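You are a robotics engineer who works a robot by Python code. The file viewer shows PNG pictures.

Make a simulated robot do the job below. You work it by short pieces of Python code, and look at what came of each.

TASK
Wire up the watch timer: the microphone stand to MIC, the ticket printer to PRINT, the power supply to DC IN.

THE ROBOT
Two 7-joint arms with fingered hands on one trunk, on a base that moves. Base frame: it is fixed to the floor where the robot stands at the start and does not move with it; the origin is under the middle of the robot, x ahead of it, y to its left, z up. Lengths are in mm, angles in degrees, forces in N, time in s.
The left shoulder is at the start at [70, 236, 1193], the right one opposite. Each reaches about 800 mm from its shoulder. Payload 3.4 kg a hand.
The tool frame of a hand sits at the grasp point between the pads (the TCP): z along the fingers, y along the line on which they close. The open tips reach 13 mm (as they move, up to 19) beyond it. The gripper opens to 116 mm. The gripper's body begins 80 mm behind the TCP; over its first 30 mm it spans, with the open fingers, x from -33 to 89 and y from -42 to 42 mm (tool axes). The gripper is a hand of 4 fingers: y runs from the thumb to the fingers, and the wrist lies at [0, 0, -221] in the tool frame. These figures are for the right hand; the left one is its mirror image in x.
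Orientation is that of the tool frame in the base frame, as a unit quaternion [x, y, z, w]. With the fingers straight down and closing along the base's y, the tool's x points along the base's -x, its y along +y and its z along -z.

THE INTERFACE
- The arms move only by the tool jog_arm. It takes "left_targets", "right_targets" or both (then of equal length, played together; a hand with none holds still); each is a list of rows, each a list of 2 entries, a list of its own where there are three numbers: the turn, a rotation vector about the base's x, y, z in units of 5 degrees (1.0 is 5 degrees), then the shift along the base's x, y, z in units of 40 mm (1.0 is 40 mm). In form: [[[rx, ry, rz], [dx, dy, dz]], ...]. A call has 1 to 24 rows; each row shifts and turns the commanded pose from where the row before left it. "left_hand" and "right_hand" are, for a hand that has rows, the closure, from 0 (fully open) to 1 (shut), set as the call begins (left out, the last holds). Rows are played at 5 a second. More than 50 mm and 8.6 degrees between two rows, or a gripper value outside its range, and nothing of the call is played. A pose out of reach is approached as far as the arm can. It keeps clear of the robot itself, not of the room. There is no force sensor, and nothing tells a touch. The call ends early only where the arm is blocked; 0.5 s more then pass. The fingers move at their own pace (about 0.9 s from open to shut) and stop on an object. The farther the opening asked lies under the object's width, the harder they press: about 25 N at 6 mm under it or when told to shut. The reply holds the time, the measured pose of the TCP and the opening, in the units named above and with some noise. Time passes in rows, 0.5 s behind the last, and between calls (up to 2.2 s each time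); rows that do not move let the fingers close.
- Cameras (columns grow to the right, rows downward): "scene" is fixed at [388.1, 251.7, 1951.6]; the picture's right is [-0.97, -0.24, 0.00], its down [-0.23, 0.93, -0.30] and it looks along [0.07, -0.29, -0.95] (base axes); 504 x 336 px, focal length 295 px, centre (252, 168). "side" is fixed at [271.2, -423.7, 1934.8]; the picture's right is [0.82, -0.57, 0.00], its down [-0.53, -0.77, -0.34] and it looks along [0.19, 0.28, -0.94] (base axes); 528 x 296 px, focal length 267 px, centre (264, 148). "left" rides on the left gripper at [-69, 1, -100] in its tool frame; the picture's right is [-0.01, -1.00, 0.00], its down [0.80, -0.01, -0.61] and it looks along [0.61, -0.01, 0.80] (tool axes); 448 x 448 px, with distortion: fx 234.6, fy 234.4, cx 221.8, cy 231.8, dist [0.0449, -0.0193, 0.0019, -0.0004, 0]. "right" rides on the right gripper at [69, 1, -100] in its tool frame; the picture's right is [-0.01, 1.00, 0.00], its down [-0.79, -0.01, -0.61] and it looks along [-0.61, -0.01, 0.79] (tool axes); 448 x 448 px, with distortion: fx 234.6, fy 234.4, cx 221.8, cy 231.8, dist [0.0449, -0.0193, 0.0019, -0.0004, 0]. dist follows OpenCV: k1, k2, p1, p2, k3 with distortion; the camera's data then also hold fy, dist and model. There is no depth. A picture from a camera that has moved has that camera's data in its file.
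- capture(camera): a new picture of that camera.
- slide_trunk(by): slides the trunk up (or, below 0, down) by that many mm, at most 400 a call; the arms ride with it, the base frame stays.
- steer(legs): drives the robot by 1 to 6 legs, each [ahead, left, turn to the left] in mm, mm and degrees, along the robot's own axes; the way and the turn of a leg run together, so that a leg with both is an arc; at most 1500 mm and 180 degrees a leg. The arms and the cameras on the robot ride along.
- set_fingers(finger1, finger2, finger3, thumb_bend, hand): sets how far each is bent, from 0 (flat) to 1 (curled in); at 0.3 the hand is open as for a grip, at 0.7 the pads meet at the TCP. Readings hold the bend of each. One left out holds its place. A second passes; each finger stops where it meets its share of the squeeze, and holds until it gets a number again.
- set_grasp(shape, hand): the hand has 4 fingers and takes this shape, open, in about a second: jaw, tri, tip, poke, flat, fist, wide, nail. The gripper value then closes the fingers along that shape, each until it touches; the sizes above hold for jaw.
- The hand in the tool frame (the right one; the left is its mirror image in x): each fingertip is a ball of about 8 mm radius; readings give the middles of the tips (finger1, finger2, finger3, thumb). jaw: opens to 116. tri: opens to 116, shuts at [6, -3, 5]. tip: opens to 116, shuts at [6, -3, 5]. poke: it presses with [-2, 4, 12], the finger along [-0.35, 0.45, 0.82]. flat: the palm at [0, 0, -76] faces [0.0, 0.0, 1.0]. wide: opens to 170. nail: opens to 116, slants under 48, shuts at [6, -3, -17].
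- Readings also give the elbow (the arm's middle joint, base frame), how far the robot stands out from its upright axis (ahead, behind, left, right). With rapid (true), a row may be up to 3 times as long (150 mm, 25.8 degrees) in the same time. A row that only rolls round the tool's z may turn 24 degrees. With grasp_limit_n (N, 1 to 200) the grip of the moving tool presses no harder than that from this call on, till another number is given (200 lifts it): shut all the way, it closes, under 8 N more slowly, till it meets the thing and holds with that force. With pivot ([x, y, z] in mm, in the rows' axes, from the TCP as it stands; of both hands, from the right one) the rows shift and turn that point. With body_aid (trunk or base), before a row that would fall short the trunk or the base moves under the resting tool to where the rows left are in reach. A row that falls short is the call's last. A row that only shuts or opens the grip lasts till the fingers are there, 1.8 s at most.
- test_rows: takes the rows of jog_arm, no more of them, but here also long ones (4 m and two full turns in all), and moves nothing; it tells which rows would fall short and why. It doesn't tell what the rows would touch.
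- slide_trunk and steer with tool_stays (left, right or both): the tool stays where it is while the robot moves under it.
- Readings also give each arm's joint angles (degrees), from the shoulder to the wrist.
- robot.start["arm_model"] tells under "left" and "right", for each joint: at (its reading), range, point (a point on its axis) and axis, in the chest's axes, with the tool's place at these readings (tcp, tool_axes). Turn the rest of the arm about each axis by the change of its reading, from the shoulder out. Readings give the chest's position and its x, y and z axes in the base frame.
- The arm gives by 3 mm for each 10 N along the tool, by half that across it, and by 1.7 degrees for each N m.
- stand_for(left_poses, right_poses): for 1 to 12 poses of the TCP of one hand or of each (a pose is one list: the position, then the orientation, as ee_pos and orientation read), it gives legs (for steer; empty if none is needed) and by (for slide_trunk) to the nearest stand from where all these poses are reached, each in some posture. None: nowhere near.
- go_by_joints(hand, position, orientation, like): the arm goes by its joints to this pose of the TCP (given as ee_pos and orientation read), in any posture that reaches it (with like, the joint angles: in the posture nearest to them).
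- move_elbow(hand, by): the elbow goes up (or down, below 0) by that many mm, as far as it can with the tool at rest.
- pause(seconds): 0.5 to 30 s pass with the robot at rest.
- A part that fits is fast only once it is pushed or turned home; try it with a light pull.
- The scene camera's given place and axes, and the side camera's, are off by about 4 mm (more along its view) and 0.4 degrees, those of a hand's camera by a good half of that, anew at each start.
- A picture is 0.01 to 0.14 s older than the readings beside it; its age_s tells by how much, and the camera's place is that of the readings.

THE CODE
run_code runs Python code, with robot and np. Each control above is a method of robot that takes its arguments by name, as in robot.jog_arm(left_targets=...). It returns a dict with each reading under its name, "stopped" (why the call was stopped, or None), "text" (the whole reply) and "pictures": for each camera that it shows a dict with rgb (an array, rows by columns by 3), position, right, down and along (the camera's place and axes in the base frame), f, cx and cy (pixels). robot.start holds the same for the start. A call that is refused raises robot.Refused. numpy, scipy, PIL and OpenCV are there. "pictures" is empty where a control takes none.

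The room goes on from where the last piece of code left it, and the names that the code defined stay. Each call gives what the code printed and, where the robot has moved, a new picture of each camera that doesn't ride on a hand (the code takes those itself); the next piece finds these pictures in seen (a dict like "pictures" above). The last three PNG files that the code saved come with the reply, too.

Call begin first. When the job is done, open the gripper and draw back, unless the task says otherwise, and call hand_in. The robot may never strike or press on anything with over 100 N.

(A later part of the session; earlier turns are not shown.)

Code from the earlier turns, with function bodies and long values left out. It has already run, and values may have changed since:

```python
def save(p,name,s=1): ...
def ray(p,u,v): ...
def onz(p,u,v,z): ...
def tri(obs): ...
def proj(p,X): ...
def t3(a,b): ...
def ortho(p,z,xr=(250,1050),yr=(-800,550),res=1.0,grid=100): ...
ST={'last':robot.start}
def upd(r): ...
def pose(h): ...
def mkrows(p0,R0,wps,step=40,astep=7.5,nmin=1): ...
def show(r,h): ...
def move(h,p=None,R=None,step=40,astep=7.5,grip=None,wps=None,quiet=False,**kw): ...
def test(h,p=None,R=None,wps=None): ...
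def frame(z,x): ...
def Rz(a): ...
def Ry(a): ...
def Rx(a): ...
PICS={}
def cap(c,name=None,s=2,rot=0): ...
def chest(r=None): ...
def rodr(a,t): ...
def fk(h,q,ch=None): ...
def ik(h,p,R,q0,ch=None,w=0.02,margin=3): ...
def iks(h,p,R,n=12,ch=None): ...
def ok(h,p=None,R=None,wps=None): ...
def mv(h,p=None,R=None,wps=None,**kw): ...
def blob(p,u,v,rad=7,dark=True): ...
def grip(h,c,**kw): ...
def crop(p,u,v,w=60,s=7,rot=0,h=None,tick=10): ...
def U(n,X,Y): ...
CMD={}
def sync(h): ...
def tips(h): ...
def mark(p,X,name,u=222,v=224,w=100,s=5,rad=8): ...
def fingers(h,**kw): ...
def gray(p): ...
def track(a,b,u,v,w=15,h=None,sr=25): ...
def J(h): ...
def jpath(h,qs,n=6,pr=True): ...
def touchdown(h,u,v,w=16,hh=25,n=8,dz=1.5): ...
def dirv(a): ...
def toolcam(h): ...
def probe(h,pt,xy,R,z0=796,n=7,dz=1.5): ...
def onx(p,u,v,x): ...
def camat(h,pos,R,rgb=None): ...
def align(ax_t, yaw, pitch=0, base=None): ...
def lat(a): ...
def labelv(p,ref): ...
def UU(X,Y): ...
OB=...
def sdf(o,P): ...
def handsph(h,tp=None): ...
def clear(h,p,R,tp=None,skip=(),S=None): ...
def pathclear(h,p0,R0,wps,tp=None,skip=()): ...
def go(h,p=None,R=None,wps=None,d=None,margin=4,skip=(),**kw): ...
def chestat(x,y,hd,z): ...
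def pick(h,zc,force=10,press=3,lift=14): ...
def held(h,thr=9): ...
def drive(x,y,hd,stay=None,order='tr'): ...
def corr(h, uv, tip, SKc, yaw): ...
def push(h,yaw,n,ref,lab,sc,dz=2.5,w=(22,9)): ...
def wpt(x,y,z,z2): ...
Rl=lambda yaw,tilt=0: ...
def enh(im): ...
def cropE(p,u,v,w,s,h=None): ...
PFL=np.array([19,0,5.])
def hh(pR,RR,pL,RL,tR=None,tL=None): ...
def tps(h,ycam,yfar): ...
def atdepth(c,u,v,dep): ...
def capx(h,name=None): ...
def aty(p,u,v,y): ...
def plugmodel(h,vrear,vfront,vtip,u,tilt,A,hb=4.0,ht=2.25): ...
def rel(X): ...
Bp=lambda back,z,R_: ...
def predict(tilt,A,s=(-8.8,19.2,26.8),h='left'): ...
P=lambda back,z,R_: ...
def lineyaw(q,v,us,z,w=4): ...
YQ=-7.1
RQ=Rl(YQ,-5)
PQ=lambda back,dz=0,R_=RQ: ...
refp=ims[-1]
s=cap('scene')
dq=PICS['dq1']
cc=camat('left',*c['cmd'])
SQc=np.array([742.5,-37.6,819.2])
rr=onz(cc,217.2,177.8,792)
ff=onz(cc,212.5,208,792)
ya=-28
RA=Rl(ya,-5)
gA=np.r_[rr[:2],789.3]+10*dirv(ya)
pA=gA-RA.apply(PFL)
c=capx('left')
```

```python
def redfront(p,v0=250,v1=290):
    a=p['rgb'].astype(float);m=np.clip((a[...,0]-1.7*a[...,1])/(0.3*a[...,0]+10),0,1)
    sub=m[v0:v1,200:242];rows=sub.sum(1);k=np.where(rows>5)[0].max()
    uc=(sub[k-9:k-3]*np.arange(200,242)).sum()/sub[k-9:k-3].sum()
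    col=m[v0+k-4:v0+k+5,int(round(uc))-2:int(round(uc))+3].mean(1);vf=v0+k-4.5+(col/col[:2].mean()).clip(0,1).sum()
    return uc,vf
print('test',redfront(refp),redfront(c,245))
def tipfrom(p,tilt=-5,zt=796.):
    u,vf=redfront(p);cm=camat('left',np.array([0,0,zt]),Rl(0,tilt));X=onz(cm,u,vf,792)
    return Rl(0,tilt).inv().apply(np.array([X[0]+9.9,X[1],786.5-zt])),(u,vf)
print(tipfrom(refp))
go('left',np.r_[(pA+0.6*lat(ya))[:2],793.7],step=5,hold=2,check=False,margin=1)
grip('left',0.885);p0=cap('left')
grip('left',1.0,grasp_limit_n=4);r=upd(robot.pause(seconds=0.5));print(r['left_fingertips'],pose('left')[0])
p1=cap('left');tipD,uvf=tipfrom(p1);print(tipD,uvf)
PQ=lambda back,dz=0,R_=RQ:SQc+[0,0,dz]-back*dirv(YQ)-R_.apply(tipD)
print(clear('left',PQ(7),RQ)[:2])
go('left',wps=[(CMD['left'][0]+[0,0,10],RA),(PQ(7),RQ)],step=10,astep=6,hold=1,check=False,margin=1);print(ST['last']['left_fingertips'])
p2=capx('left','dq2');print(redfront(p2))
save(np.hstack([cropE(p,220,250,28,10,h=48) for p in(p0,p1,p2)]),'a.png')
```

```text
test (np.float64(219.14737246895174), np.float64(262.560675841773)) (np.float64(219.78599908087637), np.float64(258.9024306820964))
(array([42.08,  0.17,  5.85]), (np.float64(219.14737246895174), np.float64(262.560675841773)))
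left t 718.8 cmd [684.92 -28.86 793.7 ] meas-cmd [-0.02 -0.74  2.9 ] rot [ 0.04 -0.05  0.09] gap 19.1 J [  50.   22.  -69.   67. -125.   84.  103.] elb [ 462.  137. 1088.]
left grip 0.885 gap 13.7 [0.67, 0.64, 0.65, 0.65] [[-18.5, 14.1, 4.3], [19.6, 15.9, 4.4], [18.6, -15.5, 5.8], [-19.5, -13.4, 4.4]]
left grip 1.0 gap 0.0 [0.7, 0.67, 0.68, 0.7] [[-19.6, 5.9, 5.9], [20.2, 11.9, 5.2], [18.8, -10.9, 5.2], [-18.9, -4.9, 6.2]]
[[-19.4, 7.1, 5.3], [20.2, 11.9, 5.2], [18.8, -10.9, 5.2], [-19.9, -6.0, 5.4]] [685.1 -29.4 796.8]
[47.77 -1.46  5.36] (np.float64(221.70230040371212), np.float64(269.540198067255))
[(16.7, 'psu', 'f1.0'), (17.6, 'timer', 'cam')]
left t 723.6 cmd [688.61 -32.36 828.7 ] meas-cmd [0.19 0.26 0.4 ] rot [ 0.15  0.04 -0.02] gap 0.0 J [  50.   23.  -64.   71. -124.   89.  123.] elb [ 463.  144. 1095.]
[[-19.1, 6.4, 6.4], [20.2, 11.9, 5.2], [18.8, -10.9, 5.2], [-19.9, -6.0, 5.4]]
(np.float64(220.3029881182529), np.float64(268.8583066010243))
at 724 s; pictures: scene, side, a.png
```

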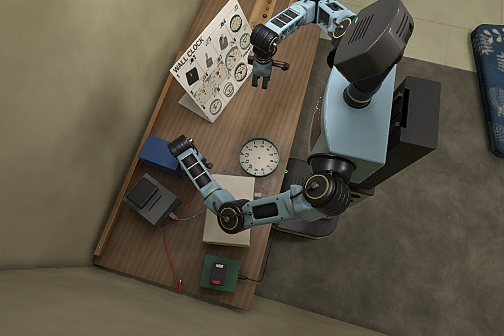

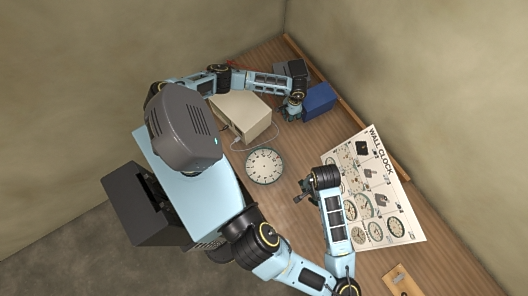

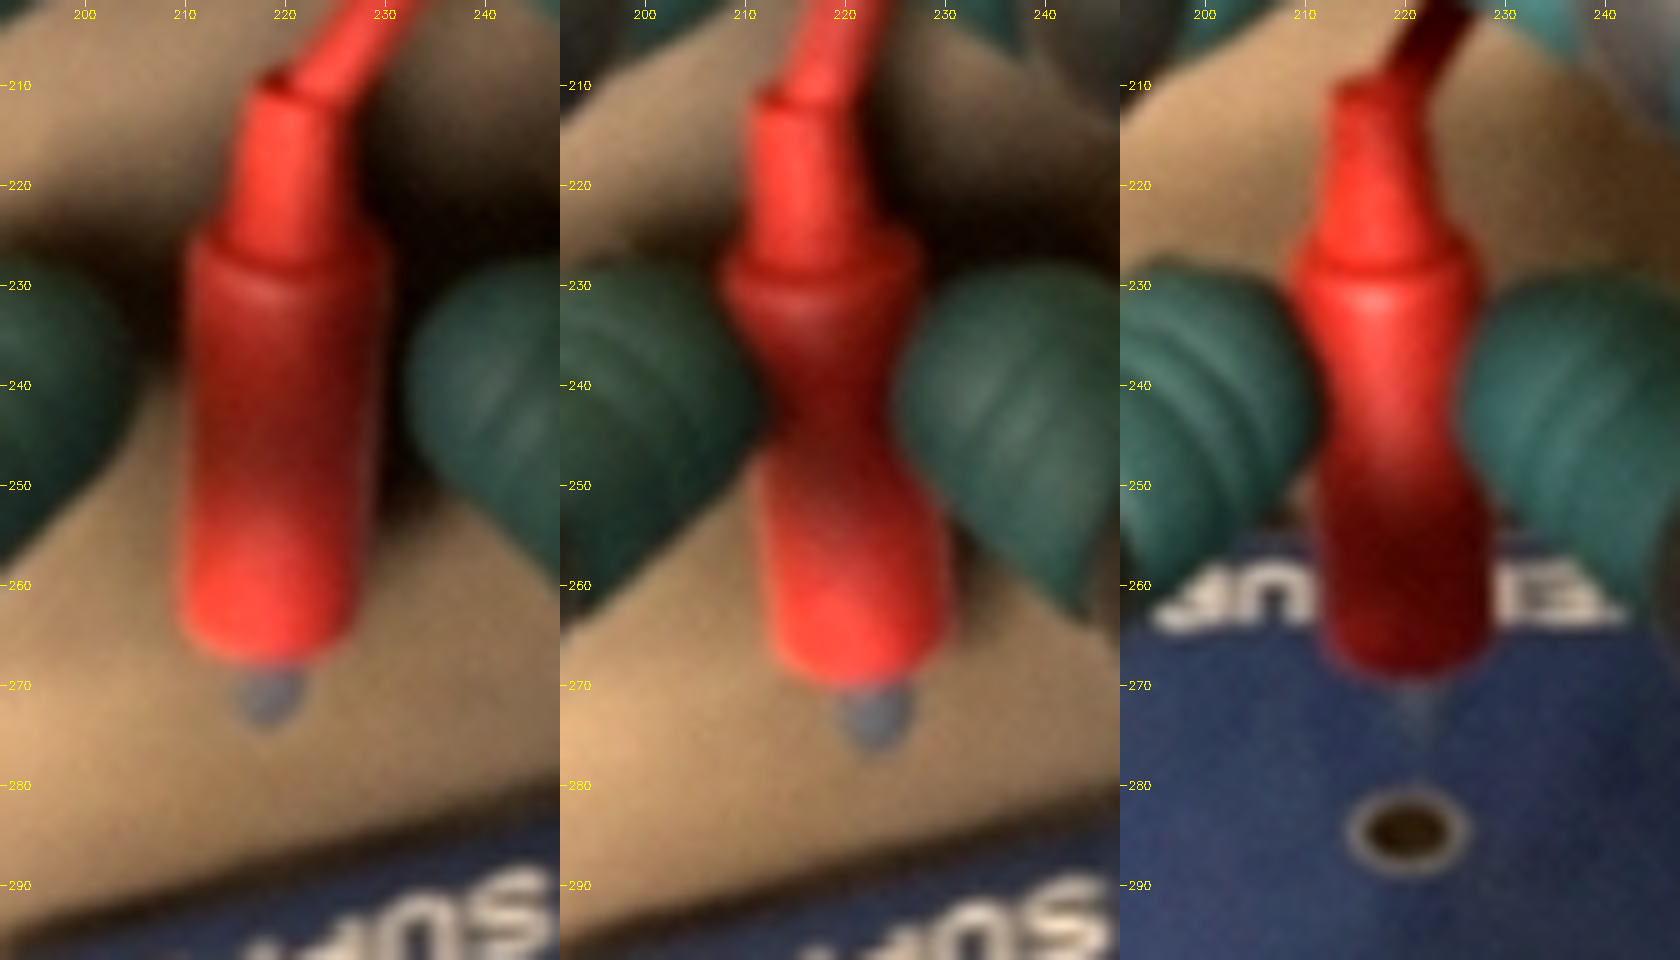

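```python
tipD=np.array([48.2,-0.9,6.4])
T=CMD['left'][0]+CMD['left'][1].apply(tipD)+[0,0,2.2]-0.4*lat(YQ)+4*dirv(YQ)
RQ2=Rl(YQ-3.5,-4)
ref=PICS['dq2'];s0=cap('scene')
go('left',T-RQ2.apply(tipD),RQ2,step=5,hold=1,check=False,margin=1,quiet=True)
ims=[cap('left')];print(redfront(ims[-1]),track(ref,ims[-1],220,307,32,8,sr=15)[0])
for k in range(4):
    go('left',d=2.2*dirv(YQ),check=False,margin=1,quiet=True,hold=1)
    p=cap('left');ims.append(p);f=redfront(p)
    print(f,track(ref,p,220,307,32,8,sr=20)[0],'defl %.1f'%((pose('left')[0]-CMD['left'][0])@dirv(YQ)),np.array(ST['last']['left_fingertips'])[1:3,1])
    if abs(f[1]-268.9)>2.5 or abs(f[0]-220.3)>3:break
save(np.hstack([cropE(p,220,260,20,9,h=48) for p in ims]),'b.png')
```

```text
(np.float64(220.29765157672037), np.float64(268.9887007938814)) [ 1.25 -8.06]
(np.float64(220.47436276512715), np.float64(269.07903594952694)) [  1.65 -10.64] defl -0.8 [ 11.9 -10.9]
(np.float64(220.37719637886647), np.float64(269.09628445891644)) [  1.9  -12.53] defl -0.8 [ 11.9 -10.9]
(np.float64(220.9297271926951), np.float64(269.030115636469)) [  1.22 -13.73] defl -0.7 [ 11.9 -10.9]
(np.float64(220.7012010138557), np.float64(266.4744010222115)) [  0.67 -15.84] defl -2.8 [ 10.5 -10.9]
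at 727 s; pictures: scene, side, b.png
```

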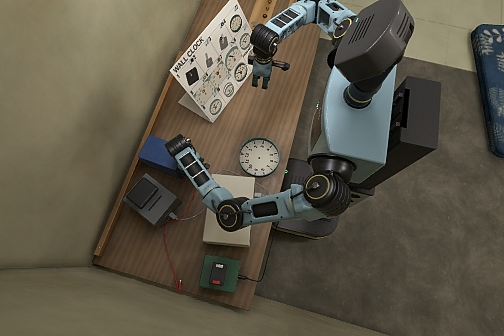

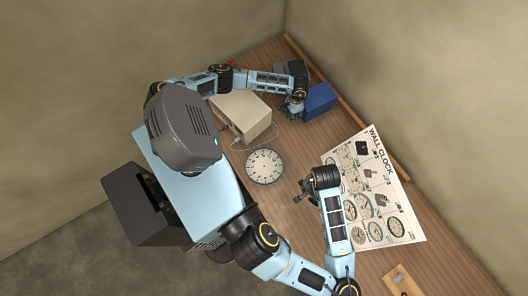

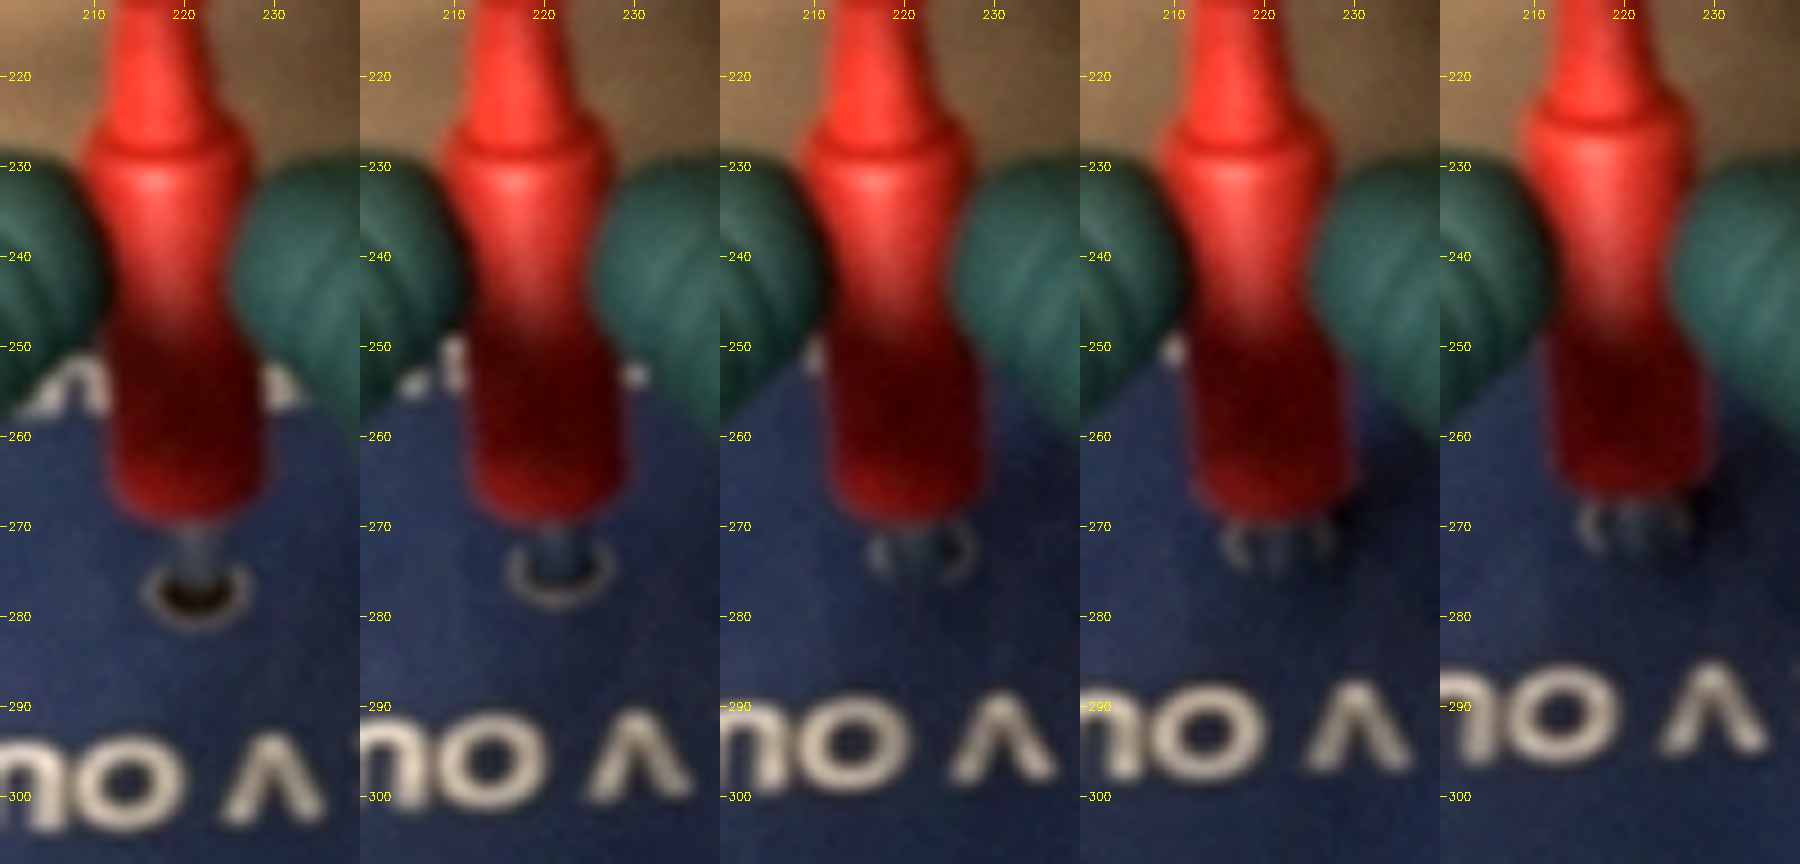

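```python
go('left',wps=[(CMD['left'][0]-3.5*dirv(YQ),None),(CMD['left'][0]-3.5*dirv(YQ)+[0,0,-2.9],None)],step=5,hold=1,check=False,margin=1,quiet=True)
ims=[cap('left')];f0=redfront(ims[-1]);print(f0,track(ref,ims[-1],220,307,32,8,sr=20)[0])
for k in range(3):
    go('left',d=2.2*dirv(YQ),check=False,margin=1,quiet=True,hold=1)
    p=cap('left');ims.append(p);f=redfront(p);l=track(ref,p,220,307,32,8,sr=25)[0]
    print(f,l,'gap px %.1f'%(284.7+l[1]-f[1]),'defl %.1f'%((pose('left')[0]-CMD['left'][0])@dirv(YQ)),np.array(ST['last']['left_fingertips'])[1:3,1])
    if abs(f[1]-f0[1])>1.5 or abs(f[0]-f0[0])>3:break
save(np.hstack([cropE(p,220,260,20,9,h=48) for p in ims]),'a.png')
```

```text
Traceback (most recent call last):
  File "code161", line 2, in <module>
    ims=[cap('left')];f0=redfront(ims[-1]);print(f0,track(ref,ims[-1],220,307,32,8,sr=20)[0])
                         ~~~~~~~~^^^^^^^^^
  File "code159", line 3, in redfront
    sub=m[v0:v1,200:242];rows=sub.sum(1);k=np.where(rows>5)[0].max()
                                           ~~~~~~~~~~~~~~~~~~~~~~~^^
ValueError: zero-size array to reduction operation maximum which has no identity
at 728 s; pictures: scene, side
```

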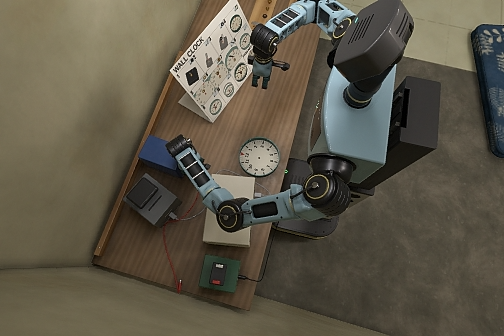

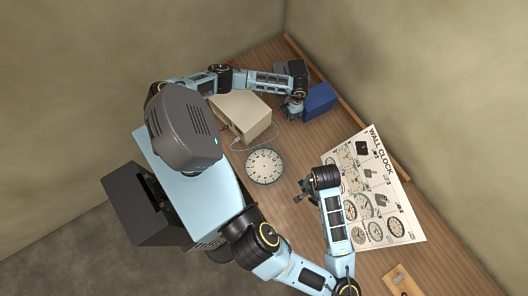

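```python
p=ims[-1];print(ST['last']['left_fingertips'])
go('left',wps=[(CMD['left'][0]-8*dirv(YQ)+[0,0,5],None),([688,-31,865],Rl(-12,-5))],step=15,hold=2,check=False,margin=1)
grip('left',0.76,grasp_limit_n=200)
c=capx('left','ra2')
save(np.hstack([p['rgb'],c['rgb']]),'a.png',2)
save(ortho(c,786.5,(670,770),(-80,20),0.125,10),'b.png')
```

```text
[[-18.4, 5.4, 5.5], [18.8, 7.8, 2.2], [18.6, -6.9, 3.0], [-18.9, -5.1, 5.4]]
left t 729.0 cmd [688. -31. 865.] meas-cmd [ 0.7  0.8 -1.3] rot [-0.17 -0.03  0.29] gap 0.0 J [  53.   25.  -63.   76. -122.   93.  121.] elb [ 467.  155. 1106.]
left grip 0.76 gap 26.6 [0.6, 0.6, 0.61, 0.61] [[-18.6, 21.6, 5.2], [19.3, 22.4, 5.3], [18.7, -21.7, 3.7], [-19.3, -22.4, 5.2]]
at 730 s; pictures: scene, side, a.png, b.png
```

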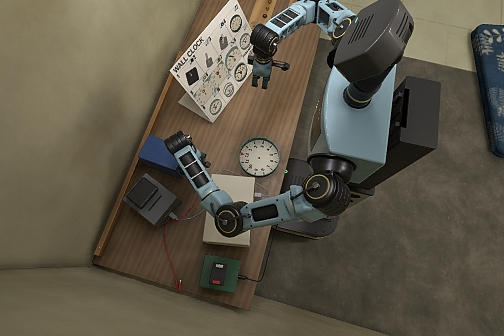

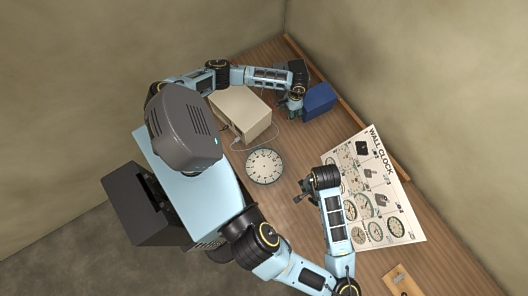

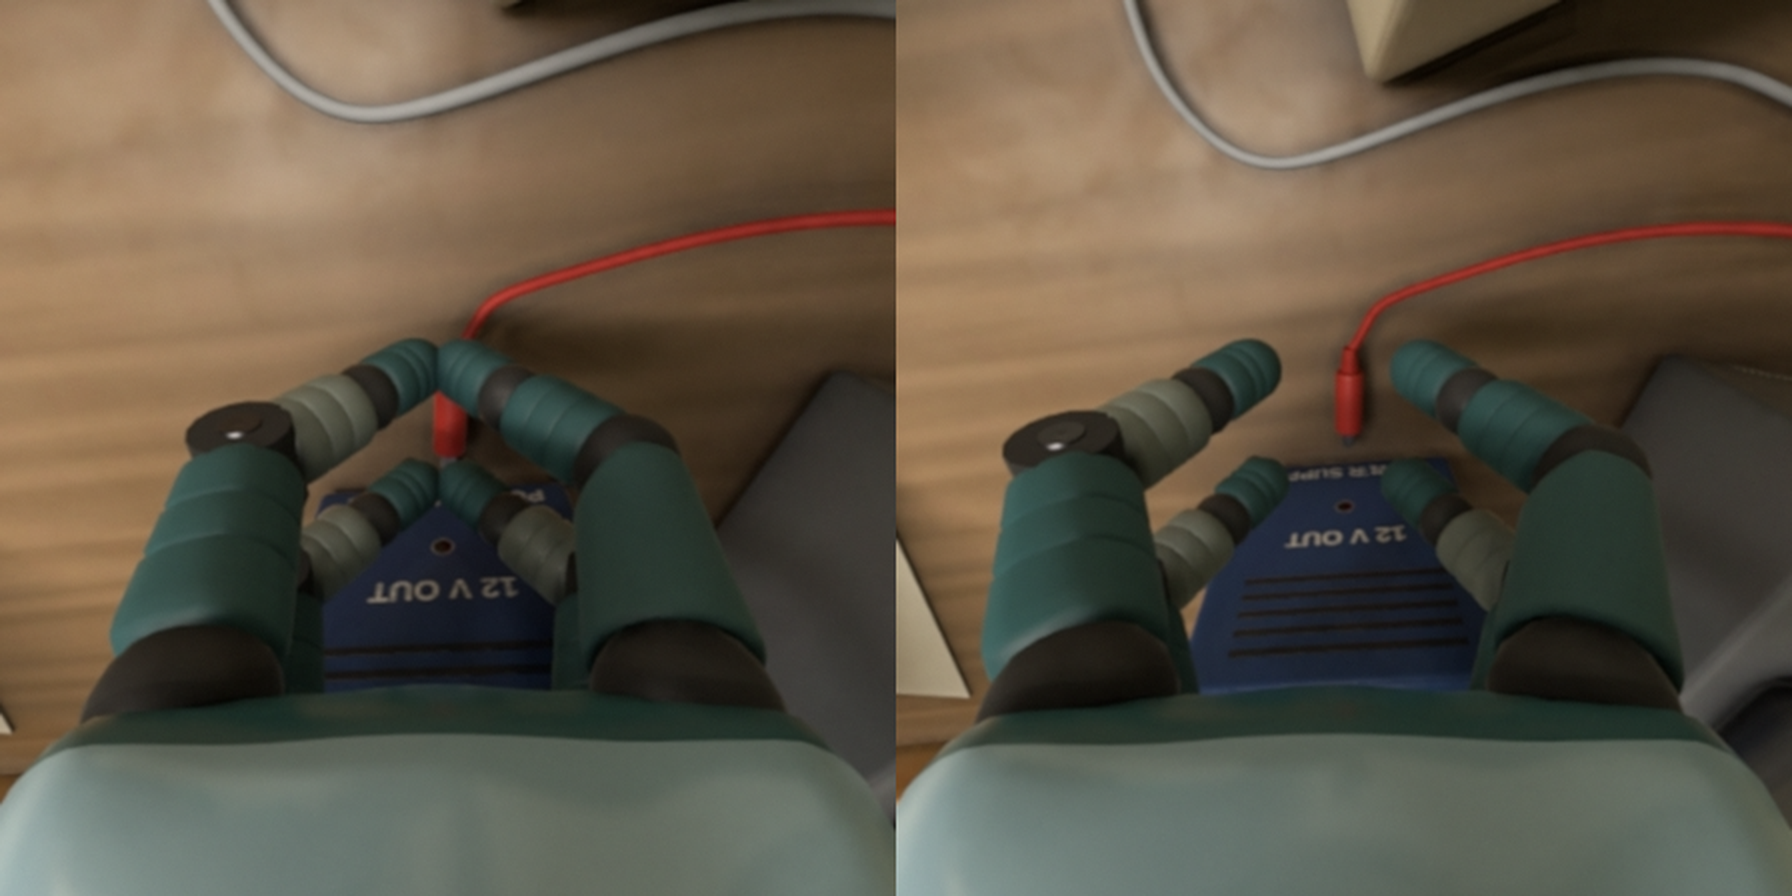

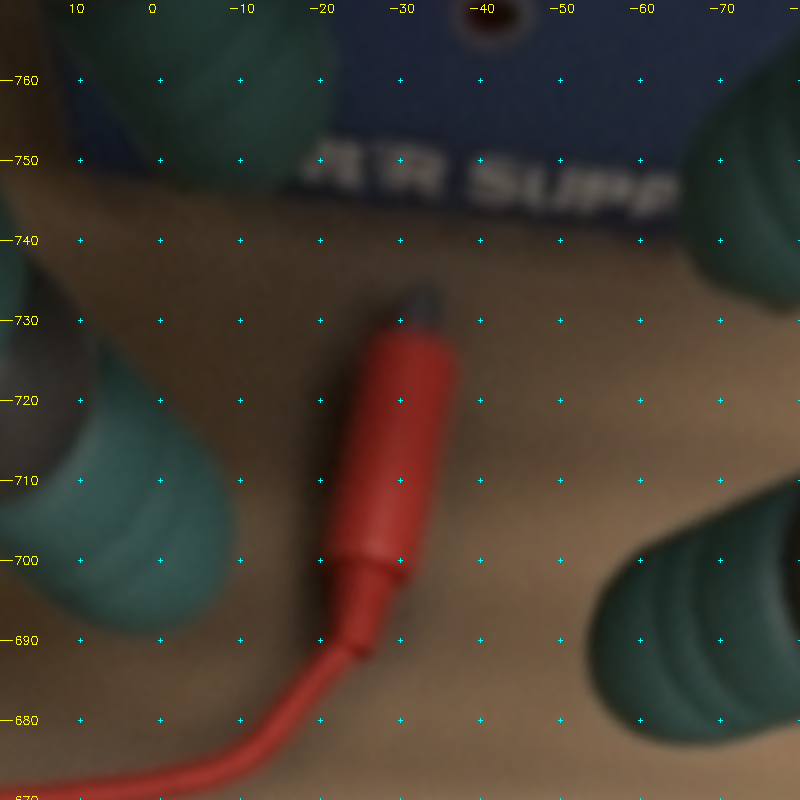

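```python
go('left',wps=[([680,0,965],Rl(-30,0)),([680,160,965],Rl(-105,0)),([690,300,930],Rl(-183,0)),([680,325,880],Rl(-200,0))],step=35,astep=8.4,hold=2)
c=capx('left','rb');save(c['rgb'],'a.png',2)
save(ortho(c,786.5,(590,720),(320,450),0.15,10),'b.png')
```

```text
left t 736.8 cmd [680. 325. 880.] meas-cmd [ 0.5 -0.1  0. ] rot [ 0.11 -0.02  0.3 ] gap 27.3 J [  54.   62.  -64.   63. -102.   78. -111.] elb [ 382.  291. 1176.]
at 737 s; pictures: scene, side, a.png, b.png
```

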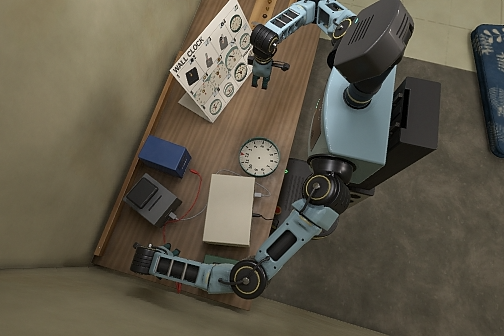

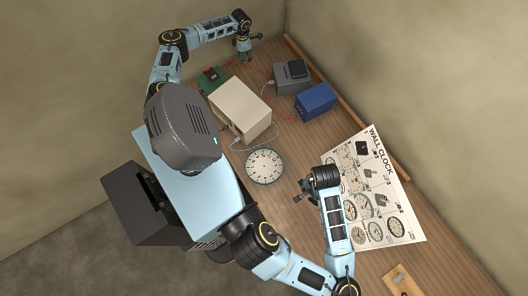

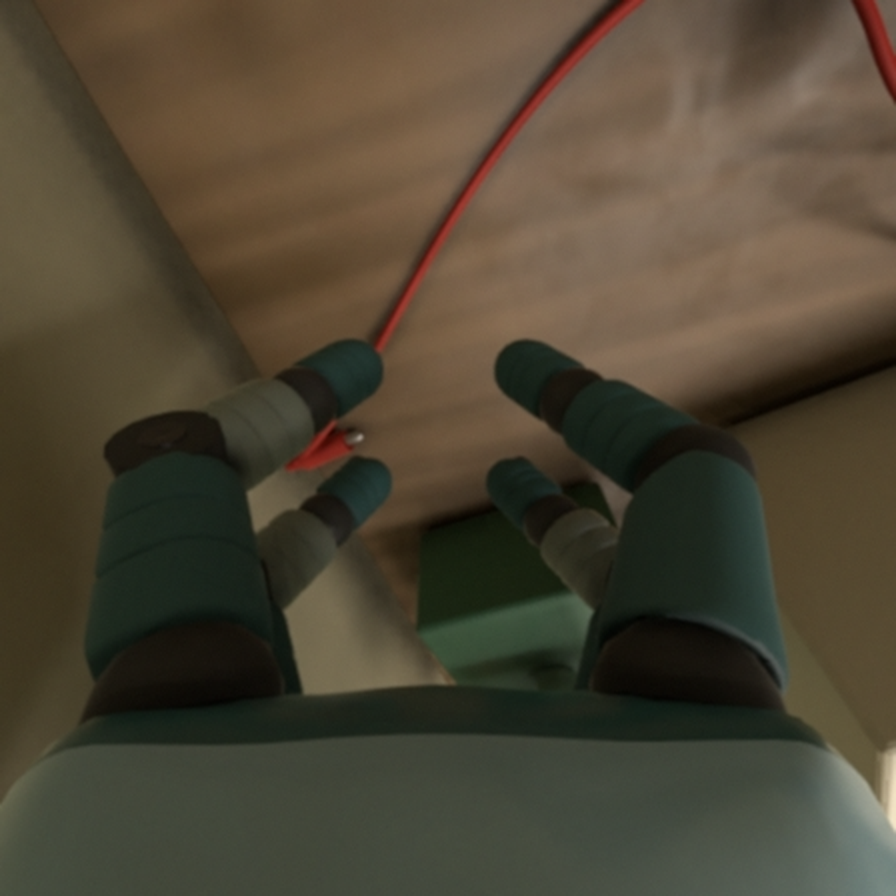

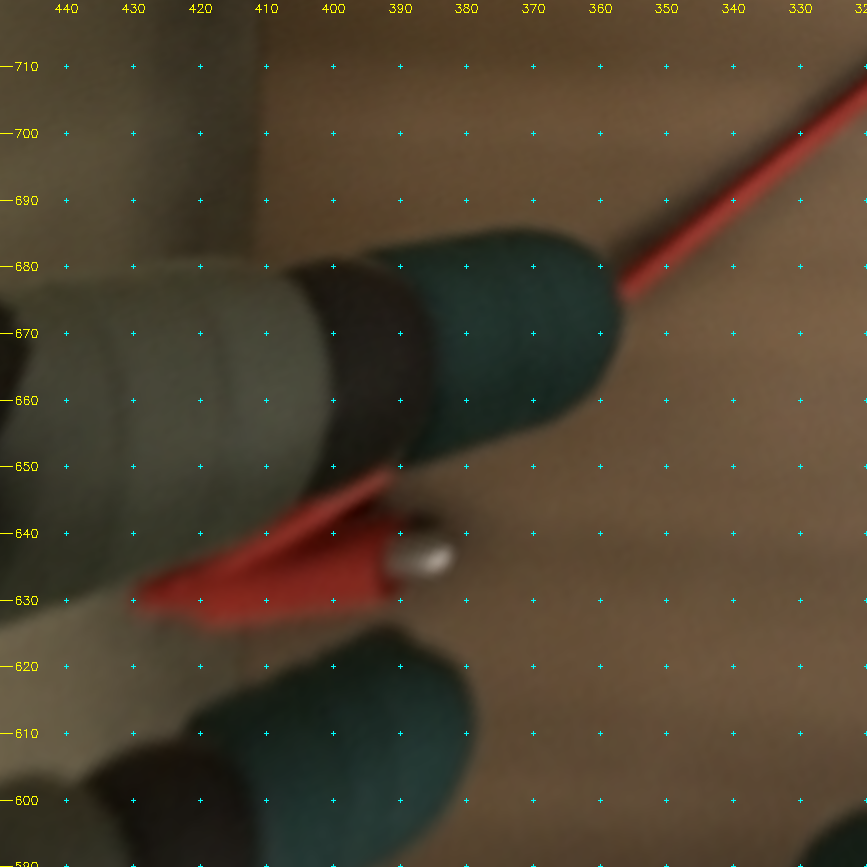

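```python
yc=-232
Rc=Rl(yc,-6)
g=np.array([663.5,372.5,789.3]);pc=g-Rc.apply(PFL);print(pc,clear('left',pc,Rc,tps('left',14,14))[:3])
g2=np.array([702,285,789.3]);print(clear('left',g2-Rc.apply(PFL),Rc,tps('left',6,6))[:3])
go('left',pc+[0,0,14],Rc,step=20,grip=0.88,hold=2)
c=capx('left');save(c['rgb'],'a.png',2)
cc=camat('left',*c['cmd'],rgb=c['rgb']);save(ortho(cc,783,(620,710),(330,420),0.125,10),'b.png')
```

```text
[674.81 358.02 796.26] [(-6.1, 'leftwall', 'wristj'), (1.3, 'table', 'tip1'), (57.6, 'stand', 'f2.1')]
[(1.3, 'table', 'tip1'), (18.1, 'printer', 'cam'), (70.5, 'lid', 'cam')]
Traceback (most recent call last):
  File "code164", line 5, in <module>
    go('left',pc+[0,0,14],Rc,step=20,grip=0.88,hold=2)
    ~~^^^^^^^^^^^^^^^^^^^^^^^^^^^^^^^^^^^^^^^^^^^^^^^^
  File "code71", line 64, in go
    if min(cs)[0]<margin or ct[0]<-5: raise RuntimeError('clearance %s %s'%(min(cs),ct))
                                      ^^^^^^^^^^^^^^^^^^^^^^^^^^^^^^^^^^^^^^^^^^^^^^^^^^
RuntimeError: clearance (-6.1, 'leftwall', 'wristj') (15.0, 'table', 'tip1')
at 737 s; pictures: none, as the robot has not moved
```

```python
yc=-230.5
Rc=Rl(yc,0)
g=np.array([666,369,789.3]);pc=g-Rc.apply(PFL);print(pc,clear('left',pc,Rc,tps('left',14,14))[:3])
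g2=np.array([698,287,789.3]);print(clear('left',g2-Rc.apply(PFL),Rc,tps('left',6,6))[:3])
go('left',pc+[0,0,14],Rc,step=20,grip=0.88,hold=2)
c=capx('left');save(c['rgb'],'a.png',2)
cc=camat('left',*c['cmd'],rgb=c['rgb']);save(ortho(cc,783,(620,720),(310,420),0.125,10),'b.png')
```

```text
[678.09 354.34 794.3 ] [(1.3, 'table', 'tip0'), (14.0, 'leftwall', 'f1.1'), (63.0, 'stand', 'f2.1')]
[(1.3, 'table', 'tip0'), (7.0, 'printer', 'cam'), (62.5, 'lid', 'cam')]
left t 738.5 cmd [678.09 354.34 808.3 ] meas-cmd [-0.89 -1.14  0.9 ] rot [-0.21  0.1   0.19] gap 13.4 J [  52.   52.  -66.   41. -100.   69. -154.] elb [ 413.  260. 1143.]
at 738 s; pictures: scene, side, a.png, b.png
```

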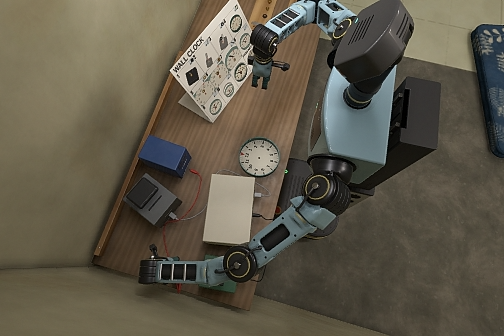

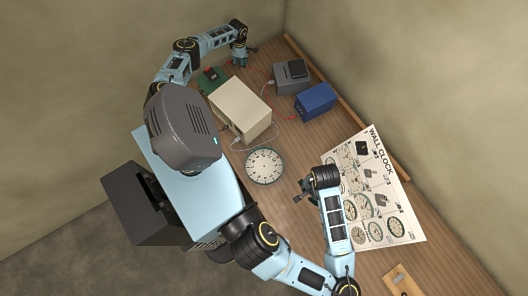

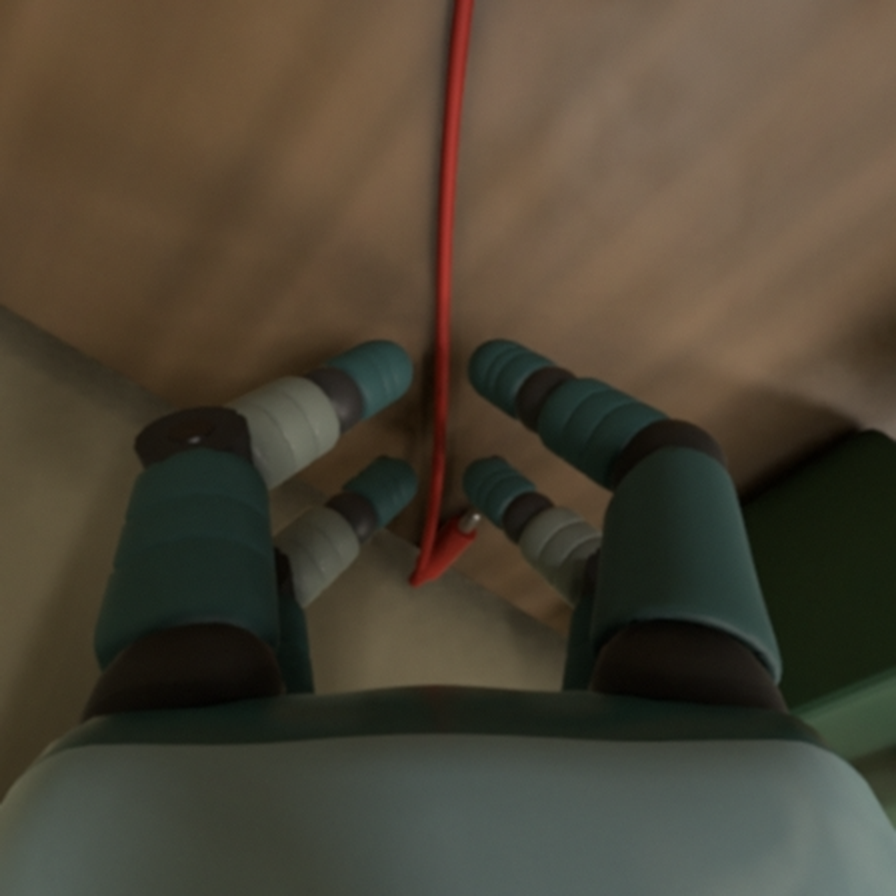

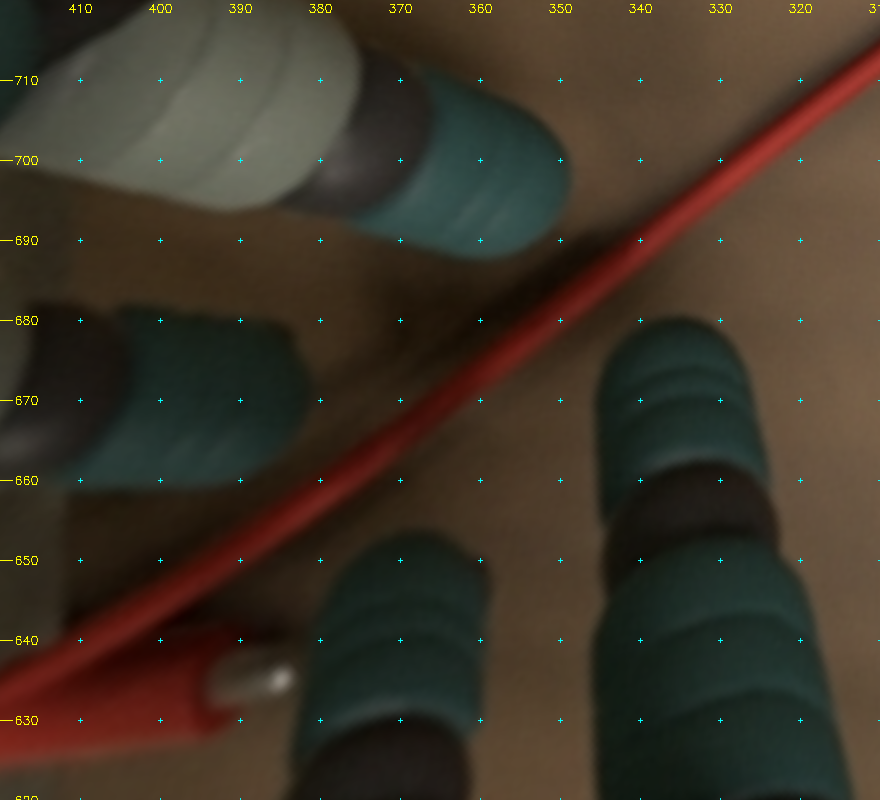

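```python
go('left',[pc[0],pc[1],793.2],step=6,hold=2,check=False)
grip('left',1.0,grasp_limit_n=8);upd(robot.pause(seconds=0.5))
ims=[cap('left')]
dd=(g2-g);p0=CMD['left'][0].copy()
go('left',p0+dd*0.35,step=5,check=False);ims.append(cap('left'))
save(np.hstack([p['rgb'][120:360,100:340] for p in ims]),'a.png',3)
```

```text
left t 739.6 cmd [678.09 354.34 793.2 ] meas-cmd [ 0.71 -0.54  1.6 ] rot [-0.21  0.1   0.19] gap 13.4 J [  52.   49.  -66.   36. -100.   68. -157.] elb [ 417.  248. 1137.]
left grip 1.0 gap 0.2 [0.69, 0.69, 0.69, 0.7] [[-18.4, 8.0, 6.5], [18.5, 8.4, 6.9], [18.1, -8.2, 7.2], [-19.6, -4.2, 7.8]]
left t 743.6 cmd [689.29 325.64 793.2 ] meas-cmd [0.11 0.56 3.2 ] rot [-0.11  0.3   0.34] gap 0.2 J [  52.   48.  -67.   40. -102.   68. -151.] elb [ 419.  247. 1135.]
at 744 s; pictures: scene, side, a.png
```

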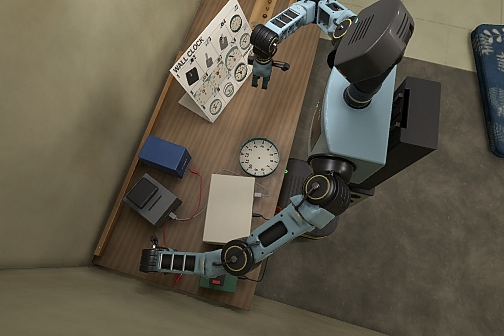

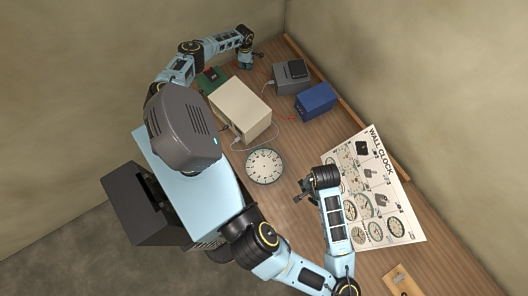

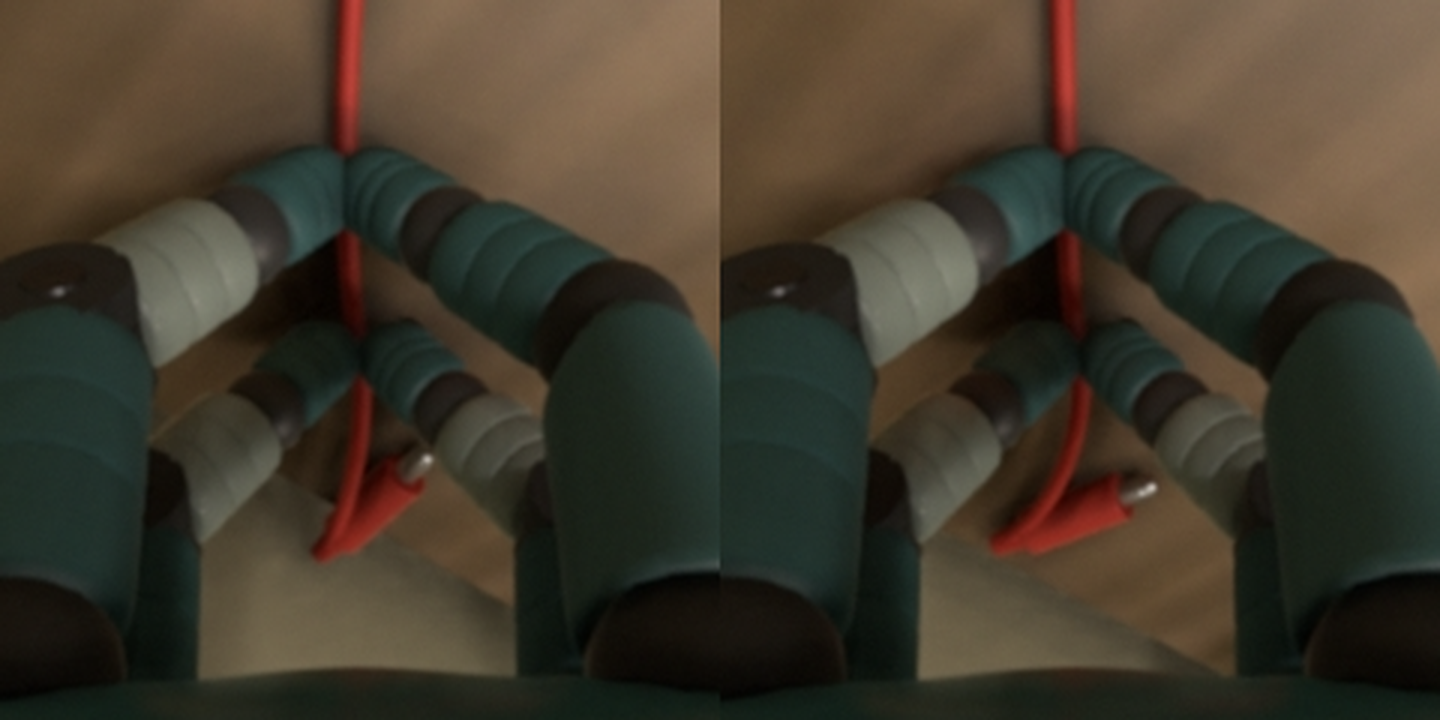

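```python
go('left',p0+dd,step=6,check=False)
grip('left',0.8,grasp_limit_n=200)
go('left',CMD['left'][0]+[-15,15,65],Rl(-215,0),step=20,grip=0.6,hold=2)
c=capx('left','rb2');save(c['rgb'],'a.png',2)
cc=camat('left',*c['cmd'],rgb=c['rgb']);save(ortho(cc,786.5,(600,760),(250,410),0.2,10),'b.png')
```

```text
left t 746.5 cmd [710.09 272.34 793.2 ] meas-cmd [-1.39  0.66  3.  ] rot [-0.11  0.31  0.19] gap 0.2 J [  53.   45.  -68.   46. -104.   69. -142.] elb [ 429.  237. 1135.]
left grip 0.8 gap 23.8 [0.62, 0.62, 0.62, 0.62] [[-19.0, 20.5, 4.8], [19.3, 20.0, 3.9], [19.1, -20.1, 4.8], [-19.1, -19.5, 4.9]]
left t 749.7 cmd [695.09 287.34 858.2 ] meas-cmd [-0.69  0.76 -0.1 ] rot [-0.14 -0.07  0.09] gap 46.7 J [  55.   57.  -66.   63. -104.   76. -122.] elb [ 398.  278. 1164.]
at 750 s; pictures: scene, side, a.png, b.png
```

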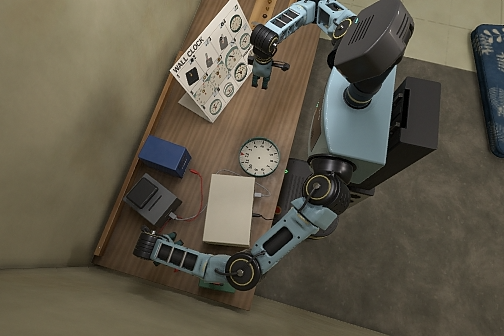

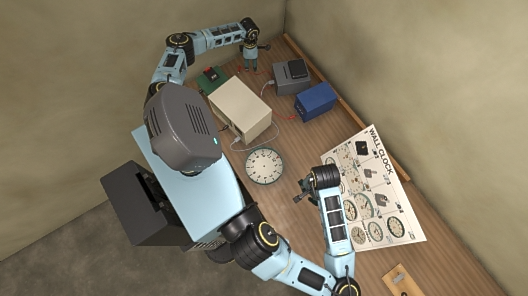

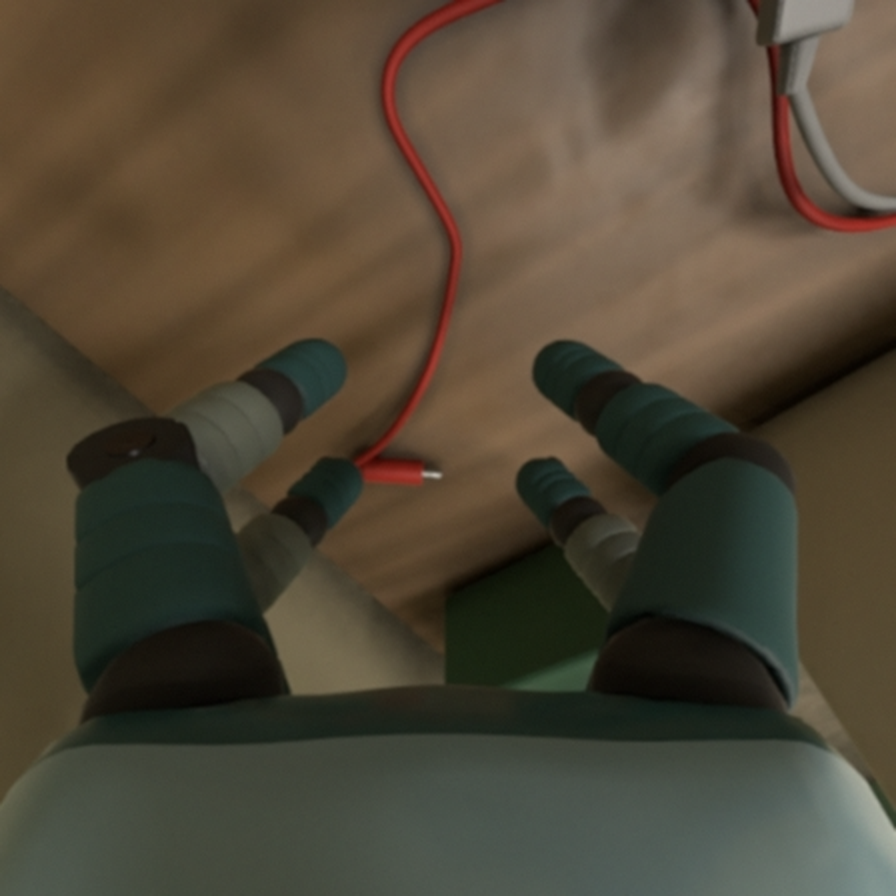

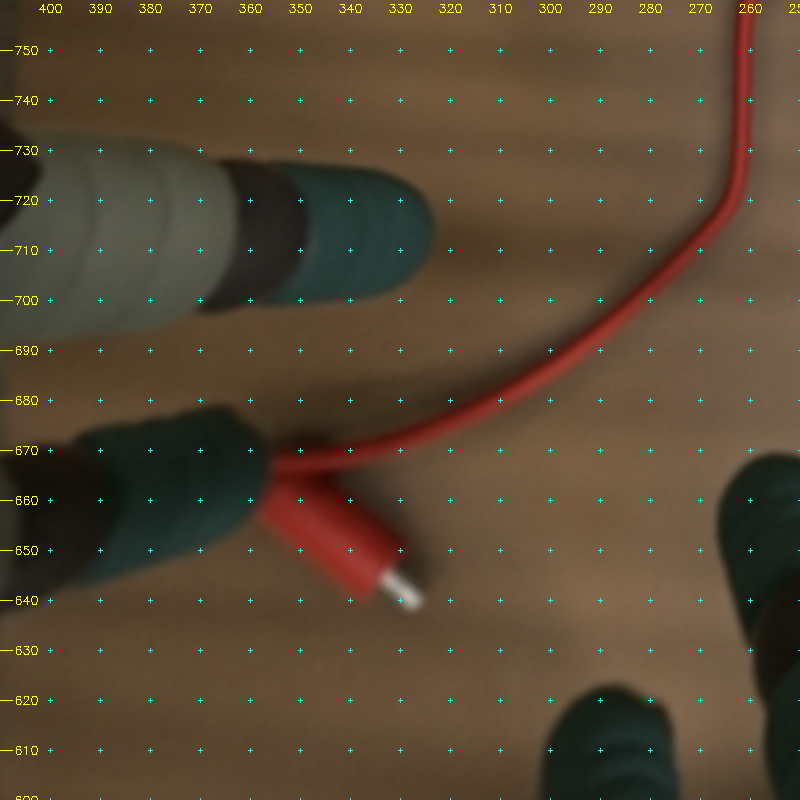

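```python
OB['dataplug']={'c':[722,171],'yaw':-23,'h':[24,9],'z':(781,826)}
yc=-237;Rc=Rl(yc,0)
g=np.array([678.5,313,789.3]);pc=g-Rc.apply(PFL);dd=np.array([2,-52,0.])
print(pc,clear('left',pc,Rc,tps('left',14,14))[:3],clear('left',pc+dd,Rc,tps('left',19,19))[:4])
go('left',pc+[0,0,14],Rc,step=20,grip=0.88,hold=1)
ims=[cap('left')]
go('left',[pc[0],pc[1],793.2],step=6,hold=2,check=False)
grip('left',1.0,grasp_limit_n=8);upd(robot.pause(seconds=0.5))
ims.append(cap('left'))
go('left',d=dd,step=6,check=False);ims.append(cap('left'))
grip('left',0.8,grasp_limit_n=200)
go('left',wps=[(CMD['left'][0]+[0,0,30],Rc),([680,300,860],Rl(-160,0))],step=20,grip=0.6,hold=2)
c=capx('left','rb3');save(np.hstack([p['rgb'] for p in ims+[c]]),'a.png')
cc=camat('left',*c['cmd'],rgb=c['rgb']);save(ortho(cc,786.5,(600,760),(220,380),0.2,10),'b.png')
```

```text
[688.85 297.07 794.3 ] [(1.3, 'table', 'tip0'), (30.2, 'printer', 'cam'), (67.6, 'dataplug', 'f3.1')] [(1.3, 'table', 'tip0'), (12.8, 'printer', 'cam'), (26.5, 'dataplug', 'f3.2'), (53.5, 'timer', 'f2.1')]
left t 751.1 cmd [688.85 297.07 808.3 ] meas-cmd [-0.65  0.63  0.5 ] rot [-0.36  0.06  0.03] gap 12.5 J [  52.   53.  -68.   54. -102.   69. -148.] elb [ 403.  260. 1143.]
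left t 752.4 cmd [688.85 297.07 793.2 ] meas-cmd [ 0.25 -0.37  1.4 ] rot [-0.36  0.06  0.03] gap 14.1 J [  51.   51.  -68.   50. -102.   68. -150.] elb [ 409.  257. 1138.]
left grip 1.0 gap 0.0 [0.7, 0.7, 0.7, 0.7] [[-18.9, 6.3, 6.5], [19.0, 7.3, 7.2], [19.4, -6.0, 7.3], [-19.5, -4.3, 7.3]]
left t 756.8 cmd [690.85 245.07 793.2 ] meas-cmd [-1.95  0.73  3.5 ] rot [-0.11 -0.2   0.13] gap 0.0 J [  50.   51.  -70.   61. -106.   68. -139.] elb [ 408.  256. 1137.]
left grip 0.8 gap 23.5 [0.62, 0.62, 0.62, 0.62] [[-19.2, 19.2, 5.9], [19.2, 19.7, 4.4], [19.4, -19.6, 5.5], [-18.7, -20.8, 5.1]]
left t 761.5 cmd [680. 300. 860.] meas-cmd [-1.9  1.   0.8] rot [-0.25  0.07  0.28] gap 45.8 J [  51.   61.  -63.   66. -103.   76.  -67.] elb [ 381.  288. 1166.]
at 762 s; pictures: scene, side, a.png, b.png
```

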